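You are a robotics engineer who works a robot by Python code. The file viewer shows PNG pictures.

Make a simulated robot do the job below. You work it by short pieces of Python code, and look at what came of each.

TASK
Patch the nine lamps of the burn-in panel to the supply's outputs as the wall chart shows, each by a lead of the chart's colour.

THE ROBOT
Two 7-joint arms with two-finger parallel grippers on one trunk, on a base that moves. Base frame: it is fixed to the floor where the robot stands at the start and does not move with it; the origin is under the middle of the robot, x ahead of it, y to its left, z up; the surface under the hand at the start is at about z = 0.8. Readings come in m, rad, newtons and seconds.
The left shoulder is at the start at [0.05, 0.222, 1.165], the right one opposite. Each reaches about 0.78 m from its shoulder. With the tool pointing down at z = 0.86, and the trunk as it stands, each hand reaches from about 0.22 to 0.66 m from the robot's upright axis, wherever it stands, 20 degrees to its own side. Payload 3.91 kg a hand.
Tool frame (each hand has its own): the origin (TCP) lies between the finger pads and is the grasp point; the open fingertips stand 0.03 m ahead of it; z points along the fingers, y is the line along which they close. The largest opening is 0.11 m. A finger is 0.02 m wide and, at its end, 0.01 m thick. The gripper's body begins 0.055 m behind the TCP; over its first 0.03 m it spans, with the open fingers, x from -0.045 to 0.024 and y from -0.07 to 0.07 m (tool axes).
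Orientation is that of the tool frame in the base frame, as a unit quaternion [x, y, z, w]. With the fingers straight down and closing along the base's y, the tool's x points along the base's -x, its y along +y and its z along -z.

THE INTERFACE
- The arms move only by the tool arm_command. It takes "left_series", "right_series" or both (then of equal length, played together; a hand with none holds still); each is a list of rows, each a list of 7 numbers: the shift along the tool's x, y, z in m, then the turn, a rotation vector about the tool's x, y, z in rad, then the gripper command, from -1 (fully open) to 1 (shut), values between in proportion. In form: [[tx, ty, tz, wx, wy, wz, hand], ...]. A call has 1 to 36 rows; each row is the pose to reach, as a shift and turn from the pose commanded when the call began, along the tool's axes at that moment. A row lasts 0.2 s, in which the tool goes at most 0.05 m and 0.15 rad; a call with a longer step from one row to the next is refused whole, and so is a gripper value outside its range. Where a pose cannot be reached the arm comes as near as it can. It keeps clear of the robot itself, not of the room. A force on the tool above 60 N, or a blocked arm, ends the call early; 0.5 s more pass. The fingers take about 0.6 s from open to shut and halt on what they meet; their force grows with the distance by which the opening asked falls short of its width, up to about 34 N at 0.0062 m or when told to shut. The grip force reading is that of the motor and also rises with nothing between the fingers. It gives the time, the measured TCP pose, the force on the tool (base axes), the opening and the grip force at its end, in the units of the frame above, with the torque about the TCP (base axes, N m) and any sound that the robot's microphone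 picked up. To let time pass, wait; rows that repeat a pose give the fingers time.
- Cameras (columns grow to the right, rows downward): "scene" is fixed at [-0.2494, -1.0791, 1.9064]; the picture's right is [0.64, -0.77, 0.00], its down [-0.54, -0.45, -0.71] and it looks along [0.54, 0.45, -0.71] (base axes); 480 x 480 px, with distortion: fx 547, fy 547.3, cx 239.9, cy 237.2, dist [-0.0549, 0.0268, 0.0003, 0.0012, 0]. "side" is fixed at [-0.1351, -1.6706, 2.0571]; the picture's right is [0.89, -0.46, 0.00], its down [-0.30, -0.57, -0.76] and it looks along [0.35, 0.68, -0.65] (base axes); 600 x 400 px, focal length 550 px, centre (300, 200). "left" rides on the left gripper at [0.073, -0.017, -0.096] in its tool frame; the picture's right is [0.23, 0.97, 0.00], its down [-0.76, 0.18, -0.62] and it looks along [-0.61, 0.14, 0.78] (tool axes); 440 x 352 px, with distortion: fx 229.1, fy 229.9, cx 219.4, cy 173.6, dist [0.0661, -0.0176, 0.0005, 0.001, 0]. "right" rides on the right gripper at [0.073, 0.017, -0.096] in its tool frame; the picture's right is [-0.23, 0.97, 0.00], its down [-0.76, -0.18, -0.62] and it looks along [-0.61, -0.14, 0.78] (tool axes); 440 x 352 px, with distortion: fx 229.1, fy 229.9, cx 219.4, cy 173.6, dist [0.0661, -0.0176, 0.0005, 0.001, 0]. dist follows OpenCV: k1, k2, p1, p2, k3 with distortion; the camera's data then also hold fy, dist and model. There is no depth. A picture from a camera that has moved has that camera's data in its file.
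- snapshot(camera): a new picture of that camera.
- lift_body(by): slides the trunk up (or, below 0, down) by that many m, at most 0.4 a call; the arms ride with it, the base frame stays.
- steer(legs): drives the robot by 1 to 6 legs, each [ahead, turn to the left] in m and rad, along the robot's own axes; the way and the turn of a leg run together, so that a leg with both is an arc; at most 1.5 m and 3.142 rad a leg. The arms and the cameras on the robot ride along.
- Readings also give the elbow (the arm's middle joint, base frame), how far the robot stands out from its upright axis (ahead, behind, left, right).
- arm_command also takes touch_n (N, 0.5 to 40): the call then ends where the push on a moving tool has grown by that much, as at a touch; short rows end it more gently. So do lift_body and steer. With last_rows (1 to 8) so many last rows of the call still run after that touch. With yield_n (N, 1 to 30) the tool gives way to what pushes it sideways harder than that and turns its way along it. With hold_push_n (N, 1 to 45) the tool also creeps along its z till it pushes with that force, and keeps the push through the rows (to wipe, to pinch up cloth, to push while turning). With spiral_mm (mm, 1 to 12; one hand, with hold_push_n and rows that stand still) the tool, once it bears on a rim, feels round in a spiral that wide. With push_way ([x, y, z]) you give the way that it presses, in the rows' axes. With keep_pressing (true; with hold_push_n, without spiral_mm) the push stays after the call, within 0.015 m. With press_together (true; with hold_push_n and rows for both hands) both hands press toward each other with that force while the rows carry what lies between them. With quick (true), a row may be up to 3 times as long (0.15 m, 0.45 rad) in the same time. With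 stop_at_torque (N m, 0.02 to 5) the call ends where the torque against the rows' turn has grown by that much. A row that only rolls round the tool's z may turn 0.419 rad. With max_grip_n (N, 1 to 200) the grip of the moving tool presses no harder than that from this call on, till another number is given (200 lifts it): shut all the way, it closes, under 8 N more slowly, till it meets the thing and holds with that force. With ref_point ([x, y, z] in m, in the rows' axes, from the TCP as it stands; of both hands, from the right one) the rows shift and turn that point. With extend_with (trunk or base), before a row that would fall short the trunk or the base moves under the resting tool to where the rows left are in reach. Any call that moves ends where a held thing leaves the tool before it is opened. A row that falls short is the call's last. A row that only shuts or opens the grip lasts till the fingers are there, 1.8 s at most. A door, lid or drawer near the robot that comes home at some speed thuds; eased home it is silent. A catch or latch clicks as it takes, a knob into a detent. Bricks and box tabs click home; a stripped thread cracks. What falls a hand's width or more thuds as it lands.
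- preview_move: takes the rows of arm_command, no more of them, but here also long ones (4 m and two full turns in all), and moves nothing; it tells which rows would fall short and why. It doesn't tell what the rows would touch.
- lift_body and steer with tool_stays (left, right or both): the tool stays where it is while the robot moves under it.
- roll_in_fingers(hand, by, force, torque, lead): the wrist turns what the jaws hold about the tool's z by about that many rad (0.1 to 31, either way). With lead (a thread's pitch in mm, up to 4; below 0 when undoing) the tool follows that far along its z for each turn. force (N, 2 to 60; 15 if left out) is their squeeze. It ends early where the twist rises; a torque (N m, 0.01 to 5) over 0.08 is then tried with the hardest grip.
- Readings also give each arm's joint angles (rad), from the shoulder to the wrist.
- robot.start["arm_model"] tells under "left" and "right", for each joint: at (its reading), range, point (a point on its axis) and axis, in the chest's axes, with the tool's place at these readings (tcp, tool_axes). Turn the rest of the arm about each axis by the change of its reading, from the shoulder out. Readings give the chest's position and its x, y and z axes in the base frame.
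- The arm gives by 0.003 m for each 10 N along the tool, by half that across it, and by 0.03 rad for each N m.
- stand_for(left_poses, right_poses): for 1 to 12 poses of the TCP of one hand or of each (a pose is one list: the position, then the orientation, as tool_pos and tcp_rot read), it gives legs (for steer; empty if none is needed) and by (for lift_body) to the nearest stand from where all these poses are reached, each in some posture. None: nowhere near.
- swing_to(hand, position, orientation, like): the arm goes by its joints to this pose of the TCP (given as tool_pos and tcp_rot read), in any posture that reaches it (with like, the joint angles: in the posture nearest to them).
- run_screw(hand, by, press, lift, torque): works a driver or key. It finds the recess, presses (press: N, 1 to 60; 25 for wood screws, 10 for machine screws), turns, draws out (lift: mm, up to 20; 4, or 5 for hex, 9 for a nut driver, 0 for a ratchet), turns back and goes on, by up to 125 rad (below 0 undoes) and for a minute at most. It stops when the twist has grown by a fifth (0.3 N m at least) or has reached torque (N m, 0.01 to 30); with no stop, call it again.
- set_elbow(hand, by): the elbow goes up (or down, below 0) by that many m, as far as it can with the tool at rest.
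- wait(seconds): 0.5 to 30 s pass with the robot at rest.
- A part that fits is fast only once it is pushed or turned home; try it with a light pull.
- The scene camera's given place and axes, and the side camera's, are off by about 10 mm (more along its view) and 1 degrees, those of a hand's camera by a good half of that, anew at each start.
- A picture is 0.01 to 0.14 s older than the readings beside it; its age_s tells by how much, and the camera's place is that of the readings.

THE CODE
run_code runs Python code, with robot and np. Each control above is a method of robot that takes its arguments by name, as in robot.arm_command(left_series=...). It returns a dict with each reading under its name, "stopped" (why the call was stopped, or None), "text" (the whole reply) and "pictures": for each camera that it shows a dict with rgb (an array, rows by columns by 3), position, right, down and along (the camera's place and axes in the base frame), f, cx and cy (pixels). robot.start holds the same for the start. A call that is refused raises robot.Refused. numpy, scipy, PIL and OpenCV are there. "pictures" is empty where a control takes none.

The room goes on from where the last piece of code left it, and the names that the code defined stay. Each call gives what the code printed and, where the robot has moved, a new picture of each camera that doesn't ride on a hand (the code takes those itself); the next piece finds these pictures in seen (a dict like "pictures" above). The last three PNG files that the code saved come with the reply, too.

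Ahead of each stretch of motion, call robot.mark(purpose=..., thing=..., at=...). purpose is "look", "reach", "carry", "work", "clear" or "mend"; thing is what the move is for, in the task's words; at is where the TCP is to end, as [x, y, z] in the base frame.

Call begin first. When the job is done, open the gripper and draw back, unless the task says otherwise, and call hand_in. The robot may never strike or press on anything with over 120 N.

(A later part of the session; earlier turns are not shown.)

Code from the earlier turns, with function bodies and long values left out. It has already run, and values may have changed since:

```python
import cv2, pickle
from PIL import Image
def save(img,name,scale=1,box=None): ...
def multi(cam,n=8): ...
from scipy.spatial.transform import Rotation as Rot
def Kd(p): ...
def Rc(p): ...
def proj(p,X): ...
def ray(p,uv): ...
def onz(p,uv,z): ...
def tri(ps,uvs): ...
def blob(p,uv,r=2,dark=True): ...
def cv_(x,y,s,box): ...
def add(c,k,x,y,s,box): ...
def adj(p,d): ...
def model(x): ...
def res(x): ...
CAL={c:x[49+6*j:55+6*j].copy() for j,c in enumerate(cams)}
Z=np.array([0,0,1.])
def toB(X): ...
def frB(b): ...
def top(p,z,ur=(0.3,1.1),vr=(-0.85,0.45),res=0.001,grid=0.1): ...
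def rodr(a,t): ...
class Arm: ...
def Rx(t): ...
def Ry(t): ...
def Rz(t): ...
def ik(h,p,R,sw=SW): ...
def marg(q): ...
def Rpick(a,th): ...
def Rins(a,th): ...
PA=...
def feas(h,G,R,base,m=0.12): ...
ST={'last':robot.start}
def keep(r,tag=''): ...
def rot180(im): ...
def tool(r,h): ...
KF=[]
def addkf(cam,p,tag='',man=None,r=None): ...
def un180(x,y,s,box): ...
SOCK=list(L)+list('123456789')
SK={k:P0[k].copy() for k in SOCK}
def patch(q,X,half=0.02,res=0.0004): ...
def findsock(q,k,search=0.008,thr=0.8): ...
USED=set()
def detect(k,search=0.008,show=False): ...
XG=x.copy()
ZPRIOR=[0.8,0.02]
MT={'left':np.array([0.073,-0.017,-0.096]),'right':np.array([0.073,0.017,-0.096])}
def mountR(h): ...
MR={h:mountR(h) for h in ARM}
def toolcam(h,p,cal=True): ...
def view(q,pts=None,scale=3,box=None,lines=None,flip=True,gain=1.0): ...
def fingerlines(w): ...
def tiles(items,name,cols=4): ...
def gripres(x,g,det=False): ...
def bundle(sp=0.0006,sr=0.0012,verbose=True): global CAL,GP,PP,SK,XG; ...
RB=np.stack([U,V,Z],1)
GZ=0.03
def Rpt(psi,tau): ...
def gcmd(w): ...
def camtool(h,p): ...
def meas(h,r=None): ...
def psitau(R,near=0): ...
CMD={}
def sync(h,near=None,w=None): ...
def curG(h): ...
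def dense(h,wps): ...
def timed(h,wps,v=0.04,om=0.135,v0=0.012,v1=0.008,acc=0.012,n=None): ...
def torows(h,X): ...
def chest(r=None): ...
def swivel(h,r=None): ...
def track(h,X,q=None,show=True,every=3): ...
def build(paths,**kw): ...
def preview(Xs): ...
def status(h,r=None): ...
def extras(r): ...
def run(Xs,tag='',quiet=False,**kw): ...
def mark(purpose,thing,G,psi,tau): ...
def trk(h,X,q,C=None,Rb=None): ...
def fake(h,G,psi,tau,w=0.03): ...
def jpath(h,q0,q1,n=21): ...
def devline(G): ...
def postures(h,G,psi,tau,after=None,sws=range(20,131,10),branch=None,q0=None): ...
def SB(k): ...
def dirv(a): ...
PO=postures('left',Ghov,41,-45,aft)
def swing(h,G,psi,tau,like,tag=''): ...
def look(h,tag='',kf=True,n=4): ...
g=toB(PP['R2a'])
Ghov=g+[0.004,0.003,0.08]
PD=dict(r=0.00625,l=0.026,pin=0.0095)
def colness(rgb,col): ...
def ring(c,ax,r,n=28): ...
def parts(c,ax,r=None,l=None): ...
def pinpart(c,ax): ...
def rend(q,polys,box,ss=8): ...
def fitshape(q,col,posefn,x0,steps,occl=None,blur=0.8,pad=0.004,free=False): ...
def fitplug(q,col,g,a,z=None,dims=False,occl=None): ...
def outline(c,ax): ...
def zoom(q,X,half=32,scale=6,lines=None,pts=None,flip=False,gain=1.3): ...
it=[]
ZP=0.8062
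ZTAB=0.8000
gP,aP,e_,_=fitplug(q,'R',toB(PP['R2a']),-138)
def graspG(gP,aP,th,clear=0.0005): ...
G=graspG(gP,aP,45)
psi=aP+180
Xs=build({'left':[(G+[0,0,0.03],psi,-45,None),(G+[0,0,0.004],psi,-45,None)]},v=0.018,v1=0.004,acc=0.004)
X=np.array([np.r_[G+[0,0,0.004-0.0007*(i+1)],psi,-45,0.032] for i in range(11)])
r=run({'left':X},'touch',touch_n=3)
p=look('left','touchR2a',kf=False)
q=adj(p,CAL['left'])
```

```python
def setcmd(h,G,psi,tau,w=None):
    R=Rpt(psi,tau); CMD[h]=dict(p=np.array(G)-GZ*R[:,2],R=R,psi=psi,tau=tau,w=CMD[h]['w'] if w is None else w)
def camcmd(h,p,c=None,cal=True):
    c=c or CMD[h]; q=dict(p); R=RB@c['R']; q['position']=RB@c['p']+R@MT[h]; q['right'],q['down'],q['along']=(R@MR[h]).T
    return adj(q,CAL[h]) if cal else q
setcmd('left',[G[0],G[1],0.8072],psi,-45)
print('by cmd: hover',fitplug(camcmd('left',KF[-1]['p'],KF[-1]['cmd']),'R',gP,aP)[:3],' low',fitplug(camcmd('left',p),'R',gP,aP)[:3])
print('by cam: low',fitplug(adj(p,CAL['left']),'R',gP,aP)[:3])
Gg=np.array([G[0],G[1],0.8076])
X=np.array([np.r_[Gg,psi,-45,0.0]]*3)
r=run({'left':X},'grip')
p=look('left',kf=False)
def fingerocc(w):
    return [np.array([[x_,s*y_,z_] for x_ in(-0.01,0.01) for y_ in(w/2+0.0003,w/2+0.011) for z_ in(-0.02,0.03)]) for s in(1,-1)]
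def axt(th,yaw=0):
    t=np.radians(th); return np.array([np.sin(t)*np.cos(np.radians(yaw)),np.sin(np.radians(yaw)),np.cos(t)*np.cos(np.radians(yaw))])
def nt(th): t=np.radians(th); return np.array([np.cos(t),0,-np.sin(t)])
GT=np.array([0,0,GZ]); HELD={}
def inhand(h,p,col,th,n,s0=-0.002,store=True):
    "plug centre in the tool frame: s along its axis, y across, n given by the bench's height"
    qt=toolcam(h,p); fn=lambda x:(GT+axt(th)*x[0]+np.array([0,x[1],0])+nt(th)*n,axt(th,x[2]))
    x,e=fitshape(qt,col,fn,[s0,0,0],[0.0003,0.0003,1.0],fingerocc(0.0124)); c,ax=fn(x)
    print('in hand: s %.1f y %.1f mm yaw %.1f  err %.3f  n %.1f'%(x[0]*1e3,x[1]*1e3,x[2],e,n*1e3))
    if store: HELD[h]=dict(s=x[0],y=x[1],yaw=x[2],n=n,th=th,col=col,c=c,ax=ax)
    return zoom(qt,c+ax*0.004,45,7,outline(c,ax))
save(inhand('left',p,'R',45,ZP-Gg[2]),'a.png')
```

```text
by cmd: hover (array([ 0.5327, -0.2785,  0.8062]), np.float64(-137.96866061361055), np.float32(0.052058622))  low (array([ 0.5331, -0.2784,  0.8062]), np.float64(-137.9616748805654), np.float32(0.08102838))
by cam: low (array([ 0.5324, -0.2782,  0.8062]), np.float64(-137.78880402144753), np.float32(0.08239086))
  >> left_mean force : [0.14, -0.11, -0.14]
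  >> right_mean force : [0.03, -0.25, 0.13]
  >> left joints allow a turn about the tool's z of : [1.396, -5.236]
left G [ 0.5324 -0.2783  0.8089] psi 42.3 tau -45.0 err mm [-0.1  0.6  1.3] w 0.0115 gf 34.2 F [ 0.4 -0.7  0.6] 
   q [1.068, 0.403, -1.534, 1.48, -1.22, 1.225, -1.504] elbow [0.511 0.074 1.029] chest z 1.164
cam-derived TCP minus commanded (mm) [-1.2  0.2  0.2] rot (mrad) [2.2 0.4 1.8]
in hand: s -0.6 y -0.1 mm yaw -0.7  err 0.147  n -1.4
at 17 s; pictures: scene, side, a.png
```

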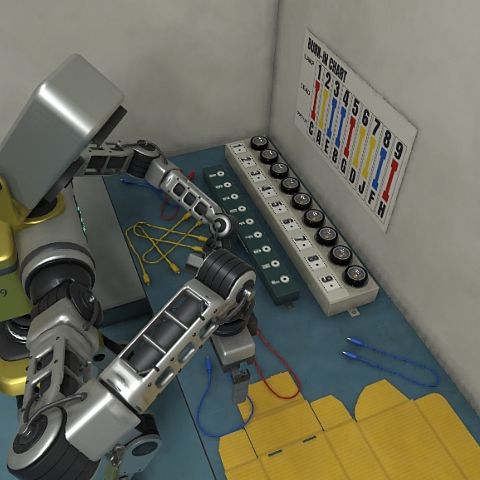

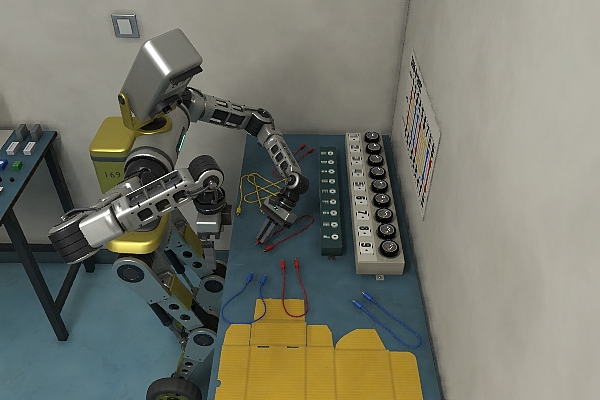

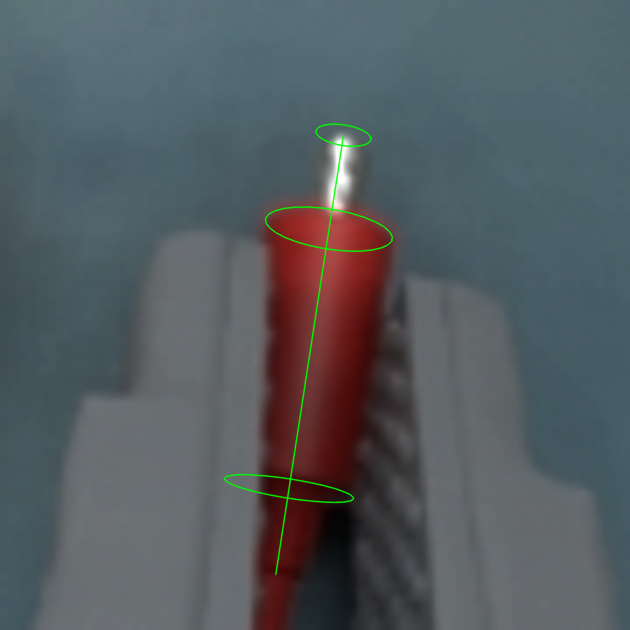

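```python
def tiptool(h): H=HELD[h]; return H['c']+H['ax']*(PD['l']/2+PD['pin'])
def Gfor(h,tip,psi,tau=None):
    tau=HELD[h]['th'] if tau is None else tau
    return np.array(tip)-Rpt(psi,tau)@(tiptool(h)-GT)
def tipnow(h): c=CMD[h]; return c['p']+c['R']@tiptool(h)
psiI=8
Gh=Gfor('left',SB('G')+[0,0,0.025],psiI); g0=curG('left')
wp=[(g0+[0.012,0.008,0.05],None,-40,None),(np.r_[Gh[:2]*0.8+g0[:2]*0.2,Gh[2]+0.045],psiI+4,30,None),(Gh,psiI,45,None)]
Xs=build({'left':wp}); track('left',Xs['left']); r=preview(Xs)
if 'every row' in r['text']:
    mark('carry','red lead to output G',Gfor('left',SB('G')-[0,0,0.0095],psiI),psiI,45)
    run(Xs,'carry R2a')
    p=look('left','hovG'); q=camcmd('left',p)
    save(view(q,[SK[k] for k in SOCK],2.5),'a.png')
    tiles([rot180(inhand('left',p,'R',45,HELD['left']['n'],HELD['left']['s'])),zoom(q,SK['G']+Z*0.012,45,7,[np.array([SK['G'],RB@tipnow('left')])],flip=True)],'b.png',2)
```

```text
0 [ 1.09  0.42 -1.51  1.53 -1.24  1.25 -1.46] sw 78 m 0.76 dq 0.05 [0.51 0.08 1.03]
3 [ 1.34  0.4  -1.55  1.62 -1.32  1.37 -1.3 ] sw 84 m 0.64 dq 0.09 [0.54 0.07 1.1 ]
6 [ 1.55  0.33 -1.66  1.61 -1.46  1.44 -1.35] sw 93 m 0.56 dq 0.06 [0.55 0.05 1.16]
9 [ 1.69  0.3  -1.79  1.68 -1.68  1.41 -1.39] sw 102 m 0.60 dq 0.08 [0.55 0.04 1.19]
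12 [ 1.77  0.31 -1.97  1.77 -2.03  1.28 -1.34] sw 111 m 0.59 dq 0.13 [0.55 0.05 1.21]
15 [ 1.67  0.31 -2.11  1.73 -2.42  1.2  -1.21] sw 114 m 0.44 dq 0.08 [0.55 0.05 1.18]
16 rows: every row is in reach
  >> left joints allow a turn about the tool's z of : [2.094, -4.712]
left G [ 0.7672 -0.1761  0.8828] psi 8.1 tau 45.1 err mm [-0.8 -0.4 -1.2] w 0.0115 gf 34.2 F [ 0.6 -0.3 -0.1] 
   q [1.553, 0.36, -1.972, 1.73, -2.489, 1.276, -1.3] elbow [0.548 0.062 1.152] chest z 1.164
cam-derived TCP minus commanded (mm) [-1.   0.7 -0.9] rot (mrad) [ 2.4 -2.   1.2]
   left F 0.97 [5.5 5. ]
   left G 0.96 [5.2 2.8]
   left H 0.97 [5.  1.4]
   left J 0.98 [ 4.8 -0.1]
in hand: s -1.0 y -1.0 mm yaw 1.1  err 0.292  n -1.4
at 20 s; pictures: scene, side, a.png, b.png
```

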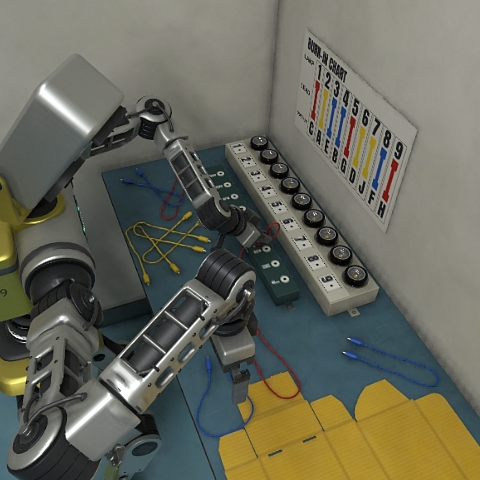

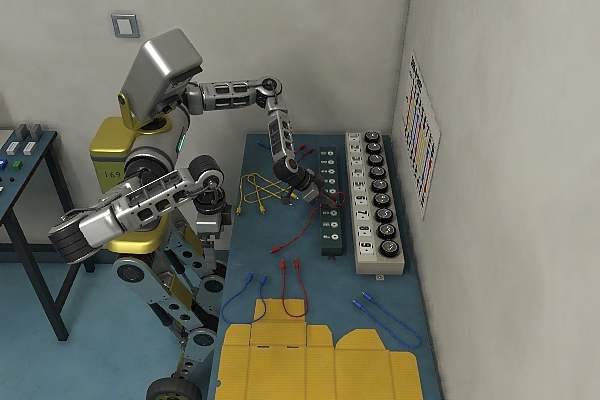

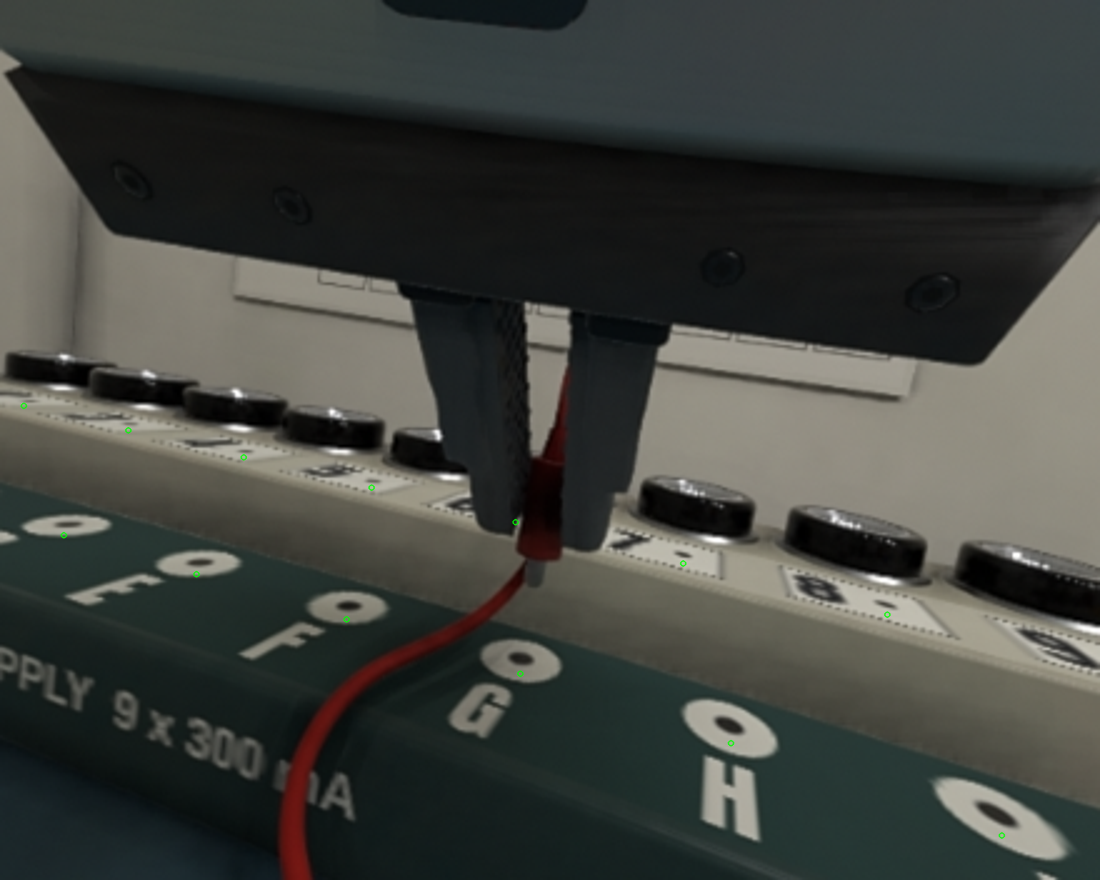

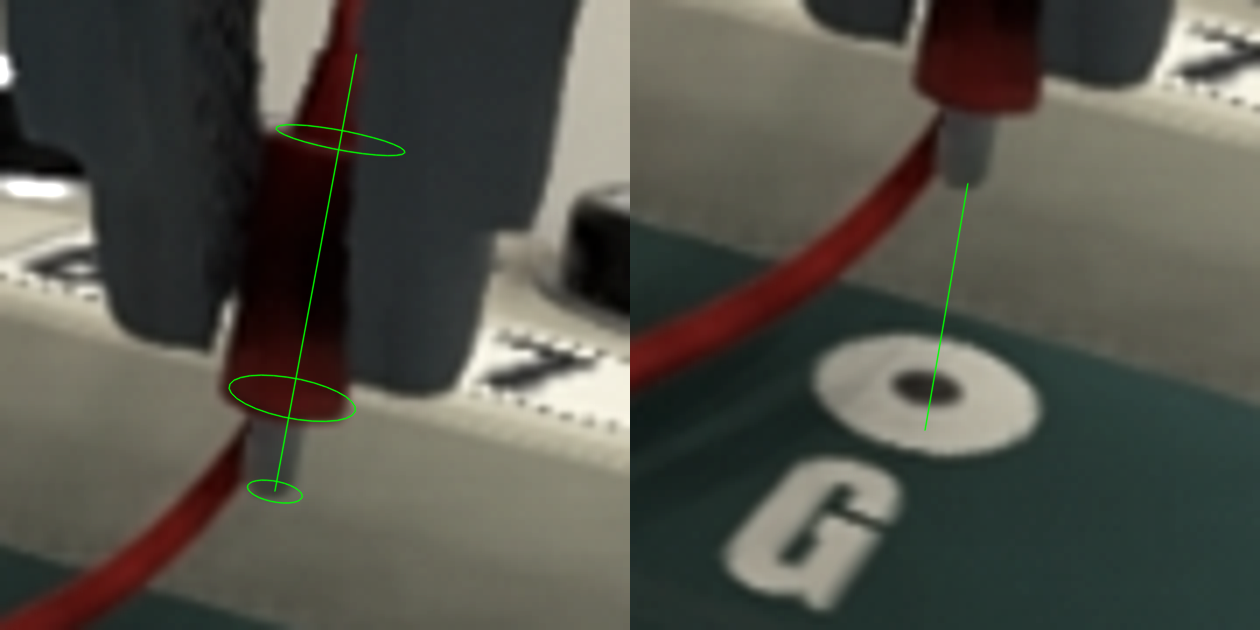

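```python
def fuse(h,p,r=None,c=None,wc=0.26):
    "best guess of the tool's pose (base frame) from command, reading and camera data"
    r=r or ST['last']; c=c or CMD[h]; pt,Rt=tool(r,h); pc,Rk=camtool(h,p); w=(1-wc)/2
    R=Rot.from_matrix(np.array([RB@c['R'],Rt,Rk])).mean([wc*0.6,0.35,0.5]).as_matrix()
    return wc*RB@c['p']+w*pt+w*pc,R
def fusedpic(h,p,r=None,c=None,wc=0.26):
    pt,R=fuse(h,p,r,c,wc); q=dict(p); q['position']=pt+R@MT[h]; q['right'],q['down'],q['along']=(R@MR[h]).T; q['tcp']=pt; q['Rt']=R; return q
for k in KF:
    if 'cmd' in k: k['p']=fusedpic(k['cam'],k['p'],k['r'],k['cmd'])
def look(h,tag='',kf=True,n=4,search=0.006,wc=0.26,show=True):
    p=fusedpic(h,multi(h,n),wc=wc); c=CMD[h]
    print('fused TCP minus commanded (mm)',((RB.T@p['tcp']-c['p'])*1000).round(1),'rot (mrad)',(Rot.from_matrix(RB.T@p['Rt']@c['R'].T).as_rotvec()*1000).round(1))
    if kf:
        k=addkf(h,p,tag,None,ST['last']); k['cmd']=dict(c); detect(k,search,show)
    return p
ZPRIOR[:]=[0.7982,0.0004]
bundle(verbose=False); detect(KF[-1],0.008,True); bundle(0.0005,0.0012)
def sethold(h,col,th,s,n,y=0,yaw=0):
    HELD[h]=dict(s=s,y=y,yaw=yaw,n=n,th=th,col=col,c=GT+axt(th)*s+np.array([0,y,0])+nt(th)*n,ax=axt(th,yaw))
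sethold('left','R',45,-0.0006,-0.0014)
p=KF[-1]['p']; q=adj(p,CAL['left']); H=HELD['left']
tiles([zoom(toolcam('left',p),H['c']+H['ax']*0.004,45,7,outline(H['c'],H['ax']),flip=True,gain=2),zoom(q,SK['G']+Z*0.012,45,7,[np.array([SK['G'],SK['G']+Z*0.025]),ring(SK['G'],Z,0.003)],flip=True)],'b.png',2)
```

```text
left D 0.97 [3.2 5. ]
   left E 0.98 [3.2 3.8]
   left F 0.97 [3.2 2.7]
   left G 0.96 [3.  1.2]
   left H 0.98 [2.8 0.4]
   left J 0.98 [ 2.7 -0.6]
   left 4 0.88 [6.5 6.7]
   left 5 0.89 [6.1 4.2]
   left 7 0.93 [6.3 0.5]
   left 8 0.94 [ 5.9 -1.2]
scene start 34 rms 0.2 worst Y2a 0.86 
side start 37 rms 0.22 worst B1a 0.94 
right start 32 rms 0.29 worst B1a 1.47 [ 0.3 -0.2  0.1  0.6  0.6 -0.1]
left start 12 rms 0.59 worst B1a 2.4 [ 0.  -0.  -0.2 -0.1 -0.7  0. ]
left stand 26 rms 0.19 worst R1b 0.85 [ 0.3  0.  -0.2  0.1  0.6  0.4]
right stand 7 rms 0.25 worst B3b 0.47 [-0.1  0.1  0.  -0.4 -0.2 -0. ]
left hovR2a 6 rms 0.25 worst R2b 0.57 [-0.4  0.3  0.2 -0.6 -0.4 -0.2]
left hovG 10 rms 0.09 worst G 0.27 [-0.2 -1.2 -0.1  0.9 -0.2 -0.6]
left [-0.   0.2  0.1 -0.4  0.2  0.2  0.2  0.3] [ 0.1  0.3 -0.3  0.2 -0.1 -0.3 -0.2 -0.3]
right [-0.  -0.2  0.3 -0.1 -0.4 -0.1  0.1  0.3] [-0.3  0.3  0.2 -0.   0.  -0.2]
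E [ 0.7695 -0.0633  0.8386] 5 [ 0.8619 -0.063   0.8535] pitch 0.05612 0.07421 ang -0.49 -0.4899 zt 0.7988
sd [0.0014 0.0007 0.0005 0.0006 0.0001 0.0008 0.0006 0.0007 0.0001 0.0005 0.0015]
[[ 0.0011 -0.0026  0.0146 -0.0142  0.0268 -0.0154]
 [ 0.0008 -0.0012  0.0068 -0.0054  0.0033 -0.0037]
 [-0.0059 -0.0037  0.0128 -0.0005  0.0024 -0.0039]
 [-0.0003 -0.0028 -0.0082 -0.0032 -0.0058 -0.0021]] [ 0.0097  0.0557  0.0301  0.0231 -0.0638  0.0459  0.0253]
at 20 s; pictures: b.png
```

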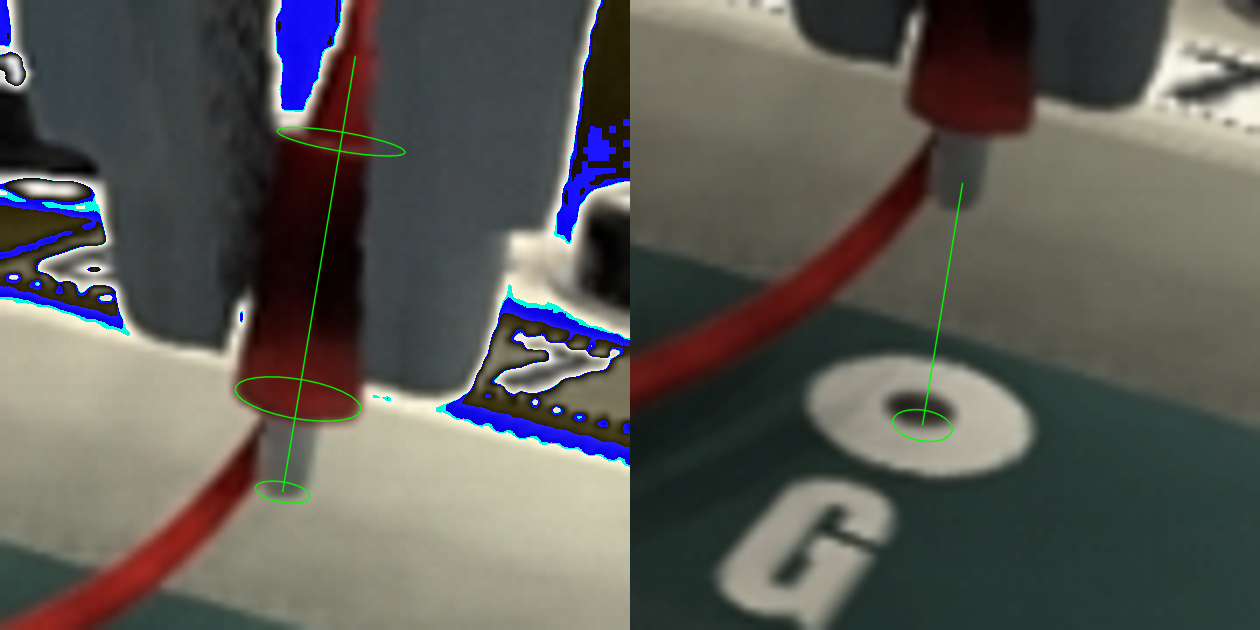

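```python
def kfpose(k):
    "camera and tool pose of a keyframe after the joint fit"
    h=k['cam']; q=adj(adj(k['p'],CAL[h]),XG[80+6*k['i']:][:6]); qt=toolcam(h,k['p'])
    R=Rc(q)@Rc(qt).T; return q,q['position']-R@qt['position'],R
q,pt,Rt=kfpose(KF[-1]); tip=toB(pt+Rt@tiptool('left')); d=SB('G')-tip; print('tip',tip,'to socket mm',d*1000)
G0=curG('left')+d      # G at which the tip meets the surface
zs=np.r_[0.018,0.012,0.007,0.004,np.arange(0.003,-0.0125,-0.001)]
X=np.array([np.r_[G0+[0,0,z],psiI,45,0.0] for z in zs])
r=run({'left':X},'insert G',touch_n=5)
p=look('left','inG',kf=False,wc=0); print('depth mm',(G0[2]-toB(p['tcp']+GZ*p['Rt'][:,2])[2])*1000, r['left_torque'])
q=adj(p,CAL['left']); H=HELD['left']
save(zoom(toolcam('left',p),H['c']+H['ax']*0.012,45,8,outline(H['c'],H['ax']),flip=True,gain=1.5),'b.png')
```

```text
tip [ 0.7687 -0.1759  0.8604] to socket mm [  1.1099   0.3333 -21.7585]
  >> left joints allow a turn about the tool's z of : [2.094, -4.712]
  >> stopped in row 16 (left hand) : the force on the tool changed by as much as was asked; the commanded pose now lies on the row's line, as far along as the tool got
  >> STOPPED: stopped in row 16 (left hand): the force on the tool changed by as much as was asked; the commanded pose now lies on the row's line, as far along as the tool got
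  (resync left: off by [-0.2 -1.1  8.5] mm, 0.005 rad)
left G [ 0.769  -0.1765  0.8589] psi 8.1 tau 45.2 err mm [0. 0. 0.] w 0.0115 gf 33.9 F [ 0.4 -0.1  0. ] 
   q [1.504, 0.342, -1.997, 1.684, -2.541, 1.248, -1.274] elbow [0.547 0.055 1.137] chest z 1.164
fused TCP minus commanded (mm) [-0.   0.4 -0.2] rot (mrad) [ 0.8 -1.2 -0.6]
depth mm 3.5529606215165543 [0.01, -0.01, 0.01]
at 24 s; pictures: scene, side, b.png
```

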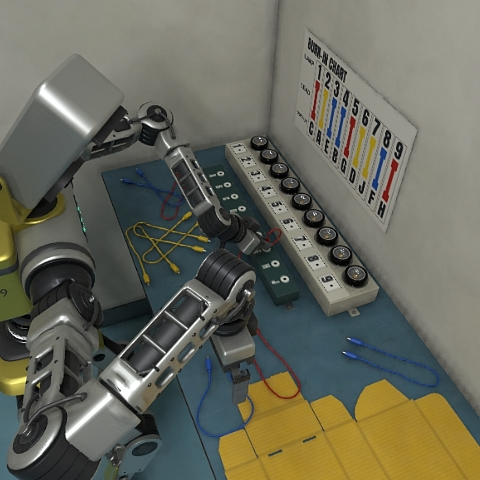

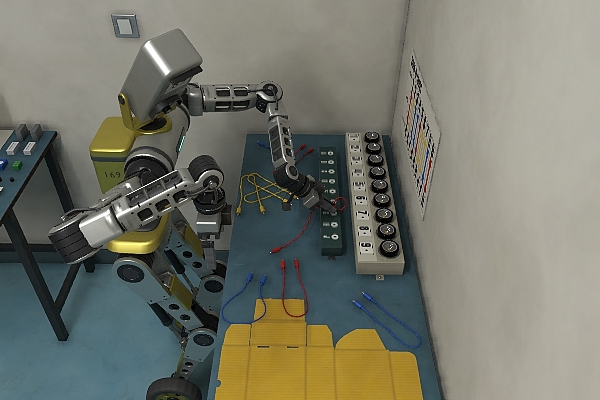

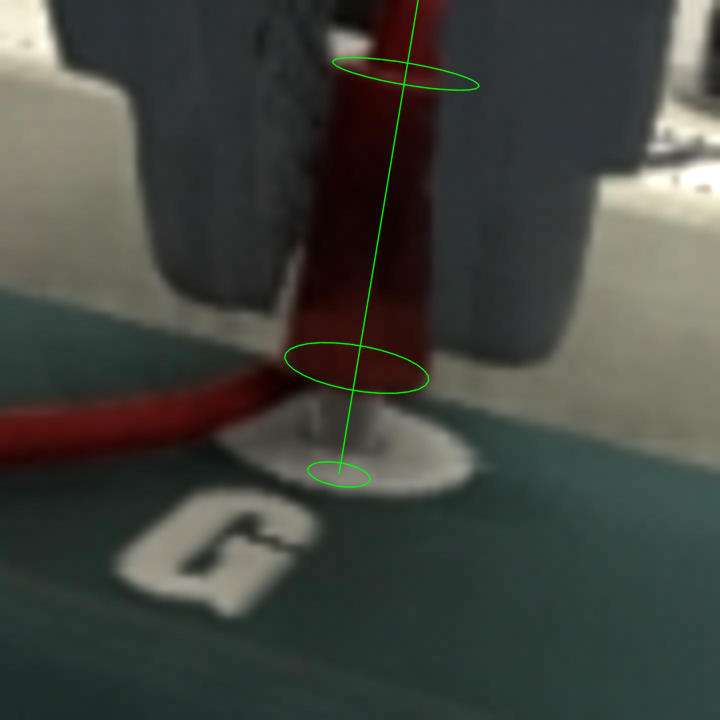

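```python
setcmd('left',G0+[0,0,-0.0035],psiI,45)
mark('work','red lead into output G',G0-[0,0,0.0095],psiI,45)
X=np.array([np.r_[G0+[0,0,z],psiI,45,0.0] for z in np.r_[np.arange(-0.0045,-0.0136,-0.001),-0.0135,-0.0135]])
r=run({'left':X},'press G',touch_n=22)
p=look('left','inG',kf=False,wc=0); print('depth mm',(G0[2]-toB(p['tcp']+GZ*p['Rt'][:,2])[2])*1000, toB(r['left_torque']))
save(zoom(toolcam('left',p),H['c']+H['ax']*0.012,45,8,outline(H['c'],H['ax']),flip=True,gain=1.5),'b.png')
```

```text
>> left_mean force : [-2.24, 3.29, 8.04]
  >> right_mean force : [-0.51, 0.35, -0.29]
  >> left joints allow a turn about the tool's z of : [2.094, -4.712]
  >> heard : snap
left G [ 0.7694 -0.1752  0.8525] psi 8.3 tau 45.3 err mm [0.2 0.1 3.6] w 0.0115 gf 33.8 F [-4.2  1.5  8. ] 
   q [1.489, 0.335, -2.0, 1.667, -2.552, 1.241, -1.269] elbow [0.549 0.051 1.133] chest z 1.1659
fused TCP minus commanded (mm) [ 0.1 -0.3  3.8] rot (mrad) [ 2.  -5.   5.6]
depth mm 9.612341709612672 [ 0.1131 -0.0414  0.06  ]
at 27 s; pictures: scene, side, b.png
```

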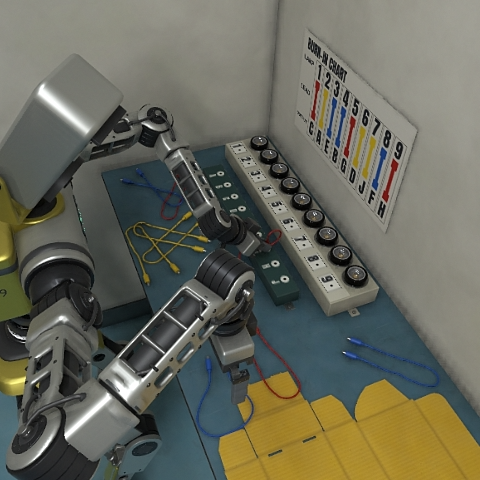

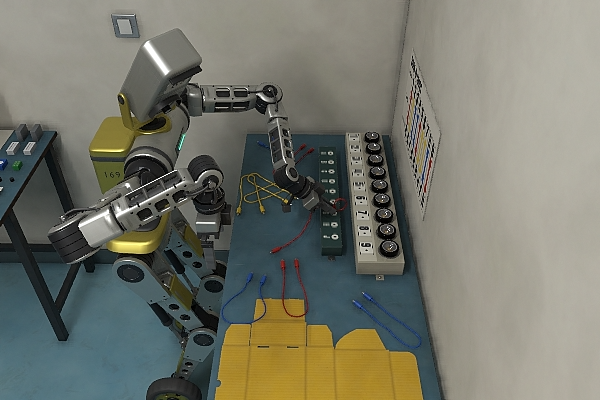

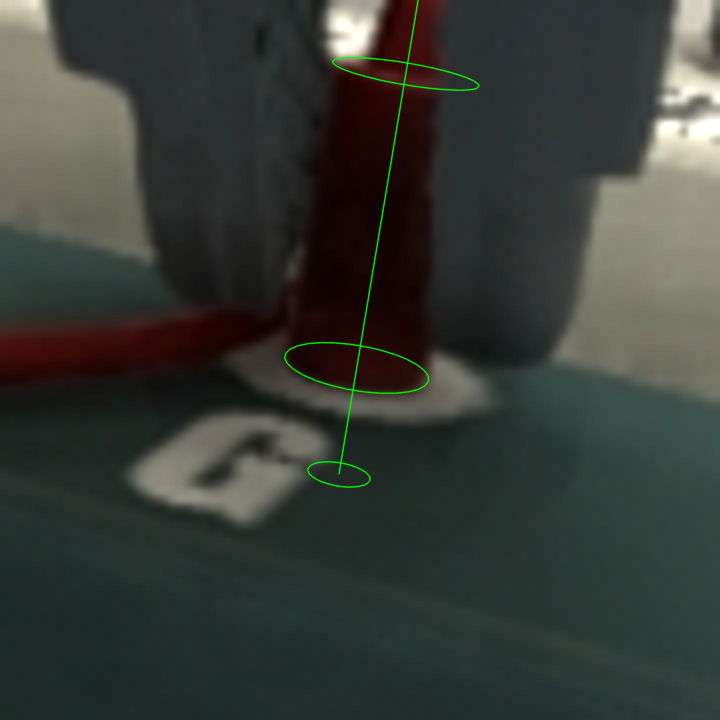

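```python
mark('work','red lead in output G, light pull',G0-[0,0,0.008],psiI,45)
X=np.array([np.r_[G0+[0,0,z],psiI,45,0.0] for z in [-0.011,-0.009,-0.008,-0.008,-0.008]])
r=run({'left':X},'pull G')
p=look('left','inG',kf=False,wc=0); print('depth mm',(G0[2]-toB(p['tcp']+GZ*p['Rt'][:,2])[2])*1000, toB(r['left_torque']), toB(r['left_mean force']))
sd=multi('side',4); sc_=multi('scene',4)
tiles([zoom(toolcam('left',p),H['c']+H['ax']*0.012,40,6,outline(H['c'],H['ax']),flip=True,gain=1.5),view(sd,None,5,(260,170,360,266),flip=False),view(sc_,None,5,(215,195,311,291),flip=False)],'b.png',3)
```

```text
>> left_mean force : [-1.44, 1.4, -1.46]
  >> right_mean force : [0.14, 0.02, -0.28]
  >> left joints allow a turn about the tool's z of : [2.094, -4.712]
left G [ 0.7697 -0.1752  0.8525] psi 8.1 tau 44.6 err mm [ 0.7  0.3 -1.7] w 0.0115 gf 33.7 F [-2.1 -0.3 -1.5] 
   q [1.492, 0.339, -1.998, 1.669, -2.538, 1.236, -1.278] elbow [0.55  0.053 1.137] chest z 1.1647
fused TCP minus commanded (mm) [-0.3  0.6 -1.6] rot (mrad) [-0.8  5.7  2.5]
depth mm 9.732791369189254 [0.0285 0.0948 0.01  ] [-1.9311  0.5519 -1.46  ]
at 28 s; pictures: scene, side, b.png
```

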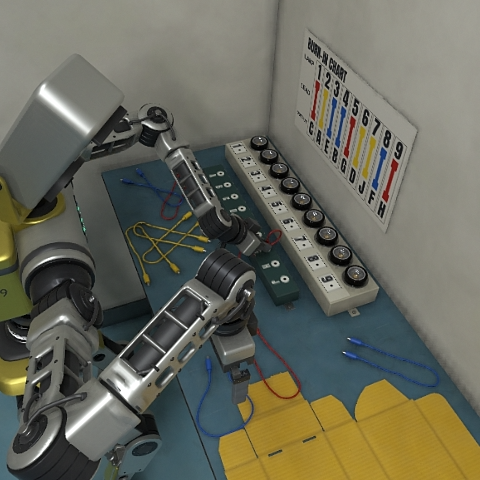

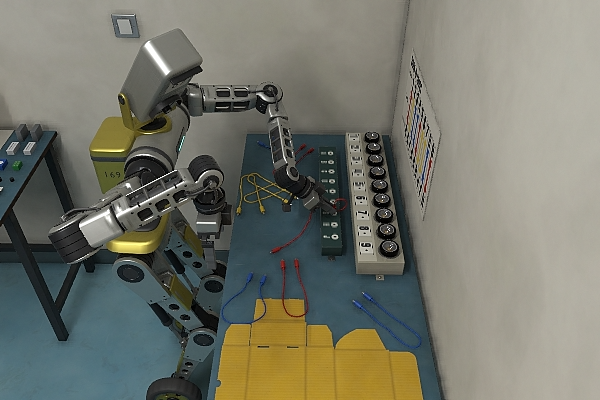

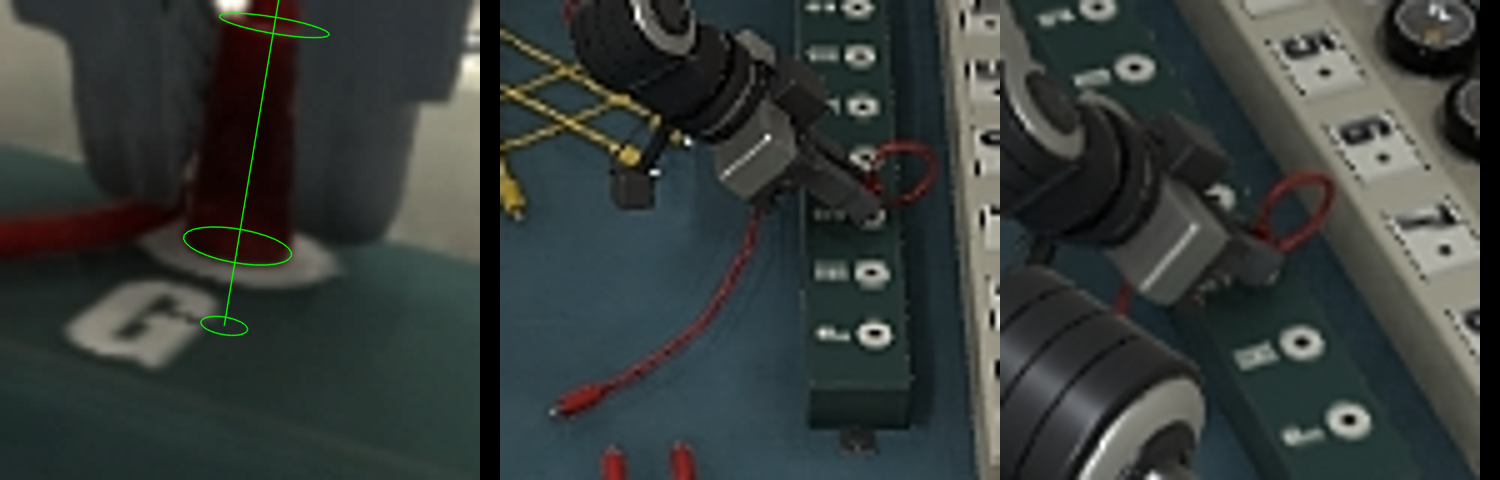

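```python
USED.add('G'); INS={'G':dict(tip=toB(p['tcp']+p['Rt']@tiptool('left')),h='left',psi=psiI)}; print(INS,SB('G'))
def fixedcam(c,n=3): return adj(multi(c,n),CAL[c])
qs=fixedcam('side'); gP,aP,e_,_=fitplug(qs,'R',toB(PP['R2b']),-140); print(gP,aP,e_)
def release(h,w=0.03):
    c=CMD[h]; G=curG(h); return np.array([np.r_[G,c['psi'],c['tau'],w]]*2)
def backoff(h,d=0.03,up=0.0):
    return curG(h)-d*CMD[h]['R'][:,2]+[0,0,up]
Gh=graspG(gP,aP,45)+[0,0,0.045]; psi=aP+180
b=backoff('left',0.035)
wp=[(b,None,None,None),(b+[-0.07,-0.04,0.045],20,10,None),(Gh+[0.01,0.01,0.03],psi-2,-38,None),(Gh,psi,-45,None)]
CMD['left']['w']=0.03
X=np.r_[release('left'),timed('left',wp)]; track('left',X,every=5); r=preview({'left':X})
if 'every row' in r['text']:
    mark('reach','other plug of the red lead for lamp 5',graspG(gP,aP,45),psi,-45)
    run({'left':X},'to R2b')
    p=look('left','hovR2b',kf=False); q=adj(p,CAL['left'])
    gP,aP,e_,_=fitplug(q,'R',gP,aP); print(gP,aP,e_)
    tiles([zoom(q,frB(gP),60,4,outline(frB(gP),RB@dirv(aP))),view(multi('side',3),None,5,(270,160,380,256),flip=False)],'a.png',2)
```

```text
{'G': {'tip': array([ 0.77  , -0.1746,  0.8309]), 'h': 'left', 'psi': 8}} [ 0.7698 -0.1756  0.8386]
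[ 0.5761 -0.3047  0.8062] -86.3922786852362 0.6080834
0 [ 1.49  0.34 -1.99  1.67 -2.55  1.24 -1.28] sw 105 m 0.32 dq 0.01 [0.55 0.05 1.13]
5 [ 1.59  0.35 -1.8   1.8  -2.11  1.43 -1.37] sw 99 m 0.57 dq 0.17 [0.55 0.06 1.17]
10 [ 1.53  0.29 -1.6   1.54 -1.57  1.52 -1.3 ] sw 90 m 0.48 dq 0.08 [0.55 0.04 1.15]
15 [ 1.48  0.41 -1.62  1.66 -1.42  1.23 -0.74] sw 90 m 0.78 dq 0.12 [0.54 0.07 1.14]
20 [ 1.25  0.59 -1.68  1.95 -1.81  0.67 -0.17] sw 87 m 0.57 dq 0.13 [0.51 0.12 1.08]
21 [ 1.21  0.6  -1.71  1.93 -1.85  0.59 -0.17] sw 87 m 0.58 dq 0.08 [0.5  0.12 1.07]
22 rows: every row is in reach
  >> left joints allow a turn about the tool's z of : [4.189, -3.84]
left G [ 0.5767 -0.309   0.852 ] psi 93.7 tau -45.2 err mm [ 0.5 -2.4 -0.6] w 0.0303 gf 0.0 F [ 0.  -0.4  0.2] 
   q [1.072, 0.602, -1.543, 1.937, -1.887, 0.707, -0.22] elbow [0.492 0.125 1.039] chest z 1.1647
fused TCP minus commanded (mm) [ 0.3 -0.5 -1. ] rot (mrad) [-1.   4.2  3.1]
[ 0.5801 -0.3143  0.8062] -79.94925740373473 0.55056494
at 33 s; pictures: scene, side, a.png
```

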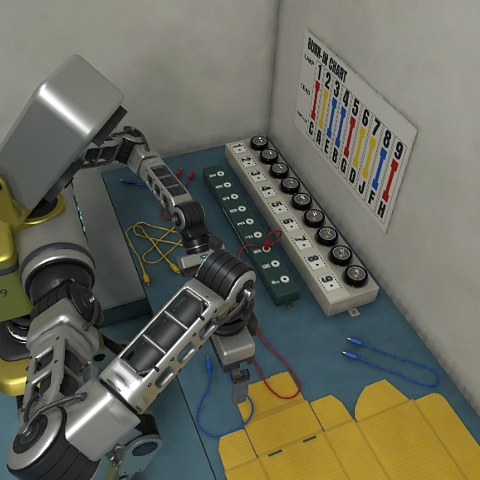

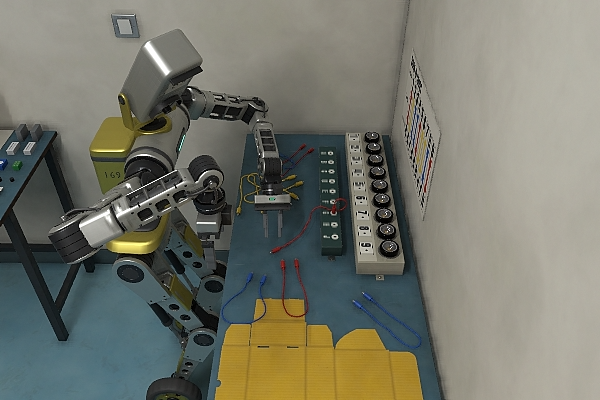

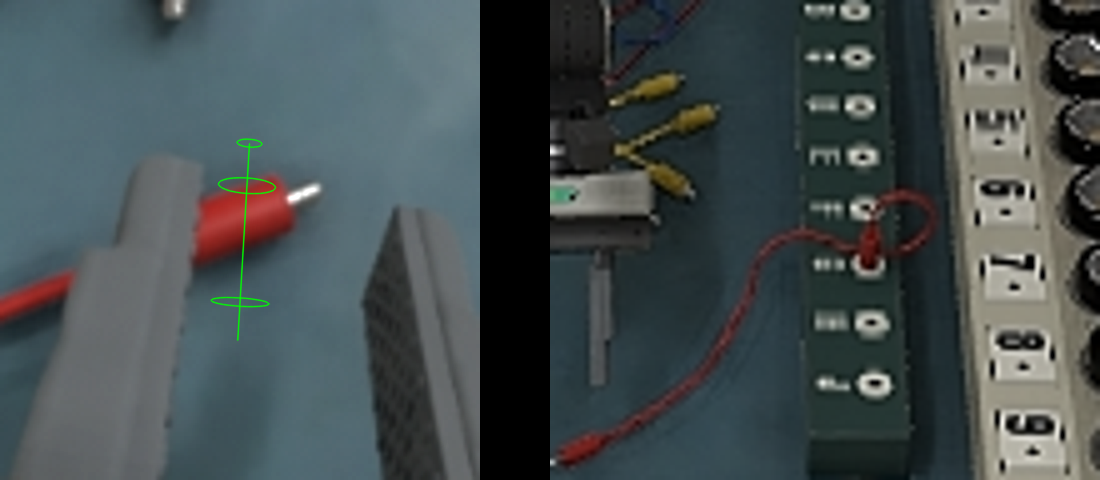

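```python
def coarse(q,col,g,a=None,da=180,rad=0.03,z=None):
    z=ZP if z is None else z; res=0.001; n=int((rad+0.045)/res)
    im,_=patch(q,frB([g[0],g[1],z]),n*res,res); Cn=colness(im,col); best=(-9,)
    yy,xx=np.mgrid[-40:41,-40:41]*res; uu,vv=-yy,-xx
    for ang_ in (np.arange(-180,180,4.) if a is None else a+np.arange(-da,da+1,4.)):
        d=dirv(ang_); s=uu*d[0]+vv*d[1]; t=np.abs(-uu*d[1]+vv*d[0])
        T=(((np.abs(s)<0.0128)&(t<0.0062))|((s<0)&(s>-0.021)&(t<0.0035))|((s<0)&(s>-0.034)&(t<0.002))).astype(np.float32)
        M=((s>-0.034)&(s<0.024)&(t<0.012)).astype(np.float32)
        c=np.nan_to_num(cv2.matchTemplate(Cn,cv2.GaussianBlur(T,(0,0),1.2),cv2.TM_SQDIFF,mask=M),nan=1e9)/M.sum()
        i,j=np.unravel_index(np.argmin(c),c.shape)
        if -c[i,j]>best[0]: best=(-c[i,j],np.array([g[0]+(n-40-i)*res,g[1]+(n-40-j)*res,z]),ang_)
    return best[1],best[2],np.sqrt(-best[0])
def occl_hand(h,p,w=None):
    w=CMD[h]['w'] if w is None else w
    return [P@p['Rt'].T+p['tcp'] for P in fingerocc(w)]
q=adj(p,CAL['left'])
print(fitplug(q,'R',[0.586,-0.312],-148,occl=occl_hand('left',p))[:3])
gP,aP,e_,_=fitplug(q,'R',[0.586,-0.312],-148,occl=occl_hand('left',p))
qs=fixedcam('side'); print('side',coarse(qs,'R',gP))
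tiles([zoom(q,frB(gP),60,4,outline(frB(gP),RB@dirv(aP))),zoom(qs,frB(gP),20,12,outline(frB(gP),RB@dirv(aP)))],'a.png',2)
```

```text
(array([ 0.5845, -0.3178,  0.8062]), np.float64(-144.82694603118924), np.float32(0.054196812))
side (array([ 0.5845, -0.3188,  0.8062]), np.float64(-144.0), np.float32(0.1708773))
at 33 s; pictures: a.png
```

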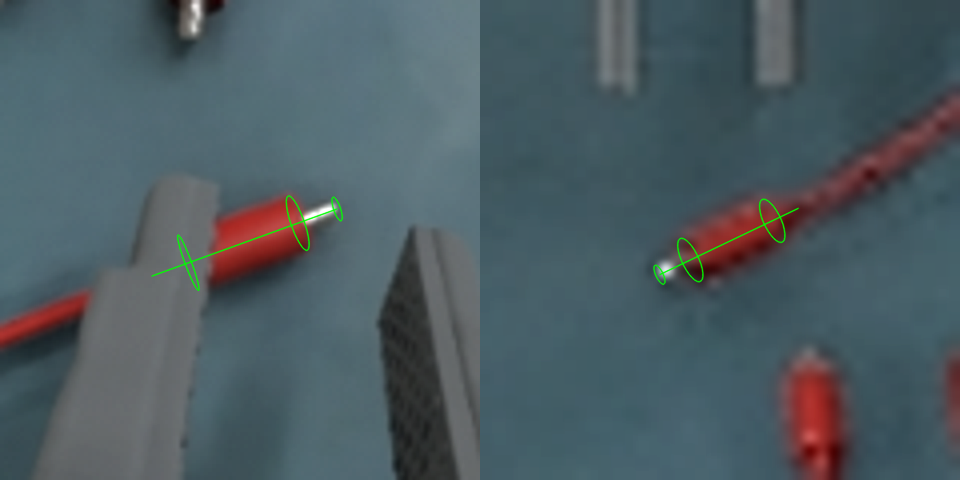

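```python
def pick(h,gP,aP,th,psi,col,via=None,w=None,v=0.03):
    G=graspG(gP,aP,th); tau=th-90
    wp=(via or [])+[(G+[0,0,0.016],psi,tau,w),(G,psi,tau,w)]
    X=timed(h,wp,v=v,v1=0.003,acc=0.006); X=np.r_[X,[np.r_[G,psi,tau,0.0]]*3]
    r=preview({h:X})
    if 'every row' not in r['text']: return None
    r=run({h:X},'pick')
    p=look(h,kf=False); Gt=toB(p['tcp']+GZ*p['Rt'][:,2]); n=ZP-Gt[2]
    im=inhand(h,p,col,th,n); HELD[h]['pic']=p
    return im
mark('reach','other plug of the red lead for lamp 5',graspG(gP,aP,45),aP+180,-45)
im=pick('left',gP,aP,45,aP+180,'R'); save(im,'a.png',0.7)
```

```text
15 rows: every row is in reach
  >> left_mean force : [0.81, 0.45, 3.25]
  >> right_mean force : [0.06, 0.03, 0.05]
  >> left joints allow a turn about the tool's z of : [1.222, -5.236]
left G [ 0.5825 -0.3186  0.8066] psi 35.2 tau -45.0 err mm [-0.4  0.4 -1. ] w 0.0111 gf 34.4 F [0.8 1.3 3.3] 
   q [1.107, 0.11, -1.485, 1.009, -1.187, 1.435, -1.738] elbow [ 0.532 -0.012  1.032] chest z 1.1647
fused TCP minus commanded (mm) [-0.3  0.9 -0.8] rot (mrad) [-0.2  0.1 -0.1]
in hand: s -1.6 y -0.3 mm yaw 0.1  err 0.175  n -0.6
at 36 s; pictures: scene, side, a.png
```

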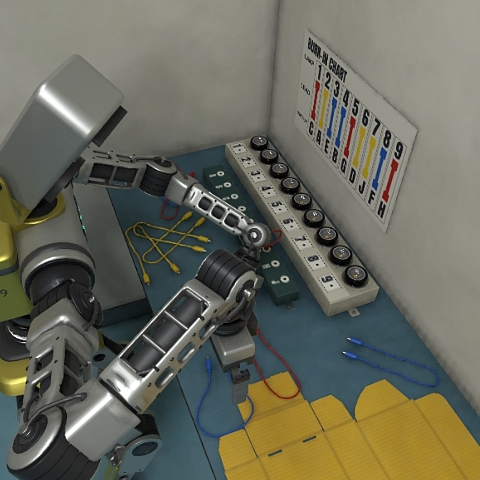

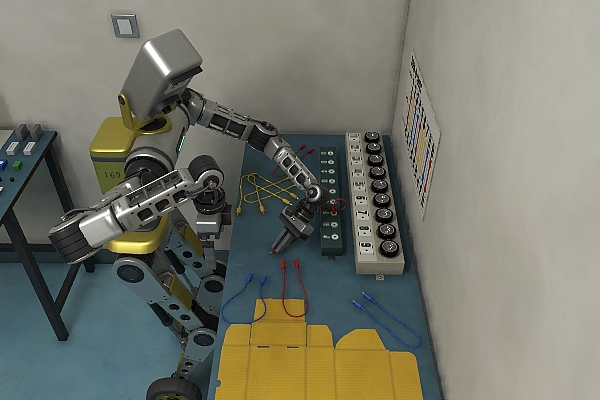

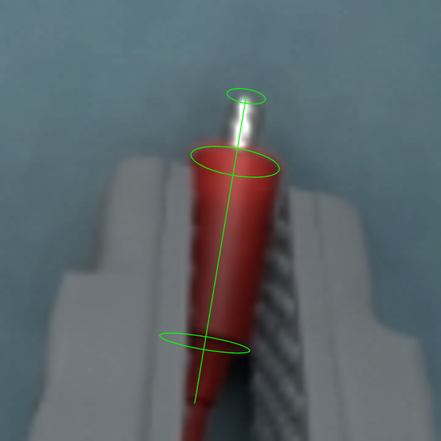

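```python
sethold('left','R',45,-0.0016,-0.0009,-0.0002)
def carry(h,k,psi,via=None,hov=0.02,top=0.06,lift=(0,0,0.06),thing='',go=True):
    th=HELD[h]['th']; Gh=Gfor(h,SB(k)+[0,0,hov],psi); g0=curG(h); c=CMD[h]
    wp=[(g0+lift,None,c['tau']+5,None)]+(via or [])+[(np.r_[Gh[:2]*0.88+g0[:2]*0.12,Gh[2]+top],psi+0.1*(c['psi']-psi),th-10,None),(Gh,psi,th,None)]
    X=timed(h,wp); qs,Es=trk(h,X,np.array(ST['last'][h+'_joint angles']))
    if qs is not None: print('my track: margin %.2f dq %.2f elbow v %.2f z %.2f end'%(marg(qs).min(),np.abs(np.diff(qs,axis=0)).max(),Es[:,1].max(),Es[:,2].min()),qs[-1].round(2))
    r=preview({h:X})
    if 'every row' not in r['text'] or not go: return None
    mark('carry',thing,Gfor(h,SB(k)-[0,0,0.0095],psi),psi,th)
    run({h:X},'carry '+k)
    return aimview(h,k)
def aimview(h,k):
    p=look(h,'hov'+k,search=0.008,show=False); print('seen',''.join(KF[-1]['obs'])); q=adj(p,CAL[h]); H=HELD[h]
    a=view(q,[SK[s] for s in SOCK],1.8); 
    ln=[P@p['Rt'].T+p['tcp'] for P in outline(H['c'],H['ax'])]+[np.array([SK[k],SK[k]+Z*0.01]),ring(SK[k],Z,0.003)]
    b=zoom(q,SK[k]+Z*0.022,45,7,ln,flip=True,gain=1.4)
    out=np.zeros((634,a.shape[1]+630,3),np.uint8); out[:a.shape[0],:a.shape[1]]=a; out[:630,a.shape[1]:]=b; Image.fromarray(out).save('a.png')
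    return p
def fixedviews(name='b.png'):
    a=view(multi('side',3),None,4.5,(225,120,415,290),flip=False); b=view(multi('scene',3),None,3.8,(170,125,380,325),flip=False); tiles([a,b],name,2)
p=carry('left','5',5,thing='red lead to lamp 5',top=0.08)
fixedviews()
```

```text
my track: margin 0.42 dq 0.16 elbow v 0.13 z 1.04 end [ 1.46  0.61 -1.79  1.47 -2.44  0.96 -1.78]
17 rows: every row is in reach
  >> left joints allow a turn about the tool's z of : [1.745, -5.411]
left G [ 0.8607 -0.0621  0.8934] psi 5.1 tau 45.0 err mm [-0.3  0.7 -0.8] w 0.011 gf 33.5 F [-0.4  0.  -0.4] 
   q [1.489, 0.606, -1.827, 1.475, -2.426, 0.948, -1.768] elbow [0.521 0.124 1.132] chest z 1.1613
fused TCP minus commanded (mm) [-0.1  1.1 -0.6] rot (mrad) [2.6 0.2 2.9]
seen 3456
at 40 s; pictures: scene, side, a.png, b.png
```

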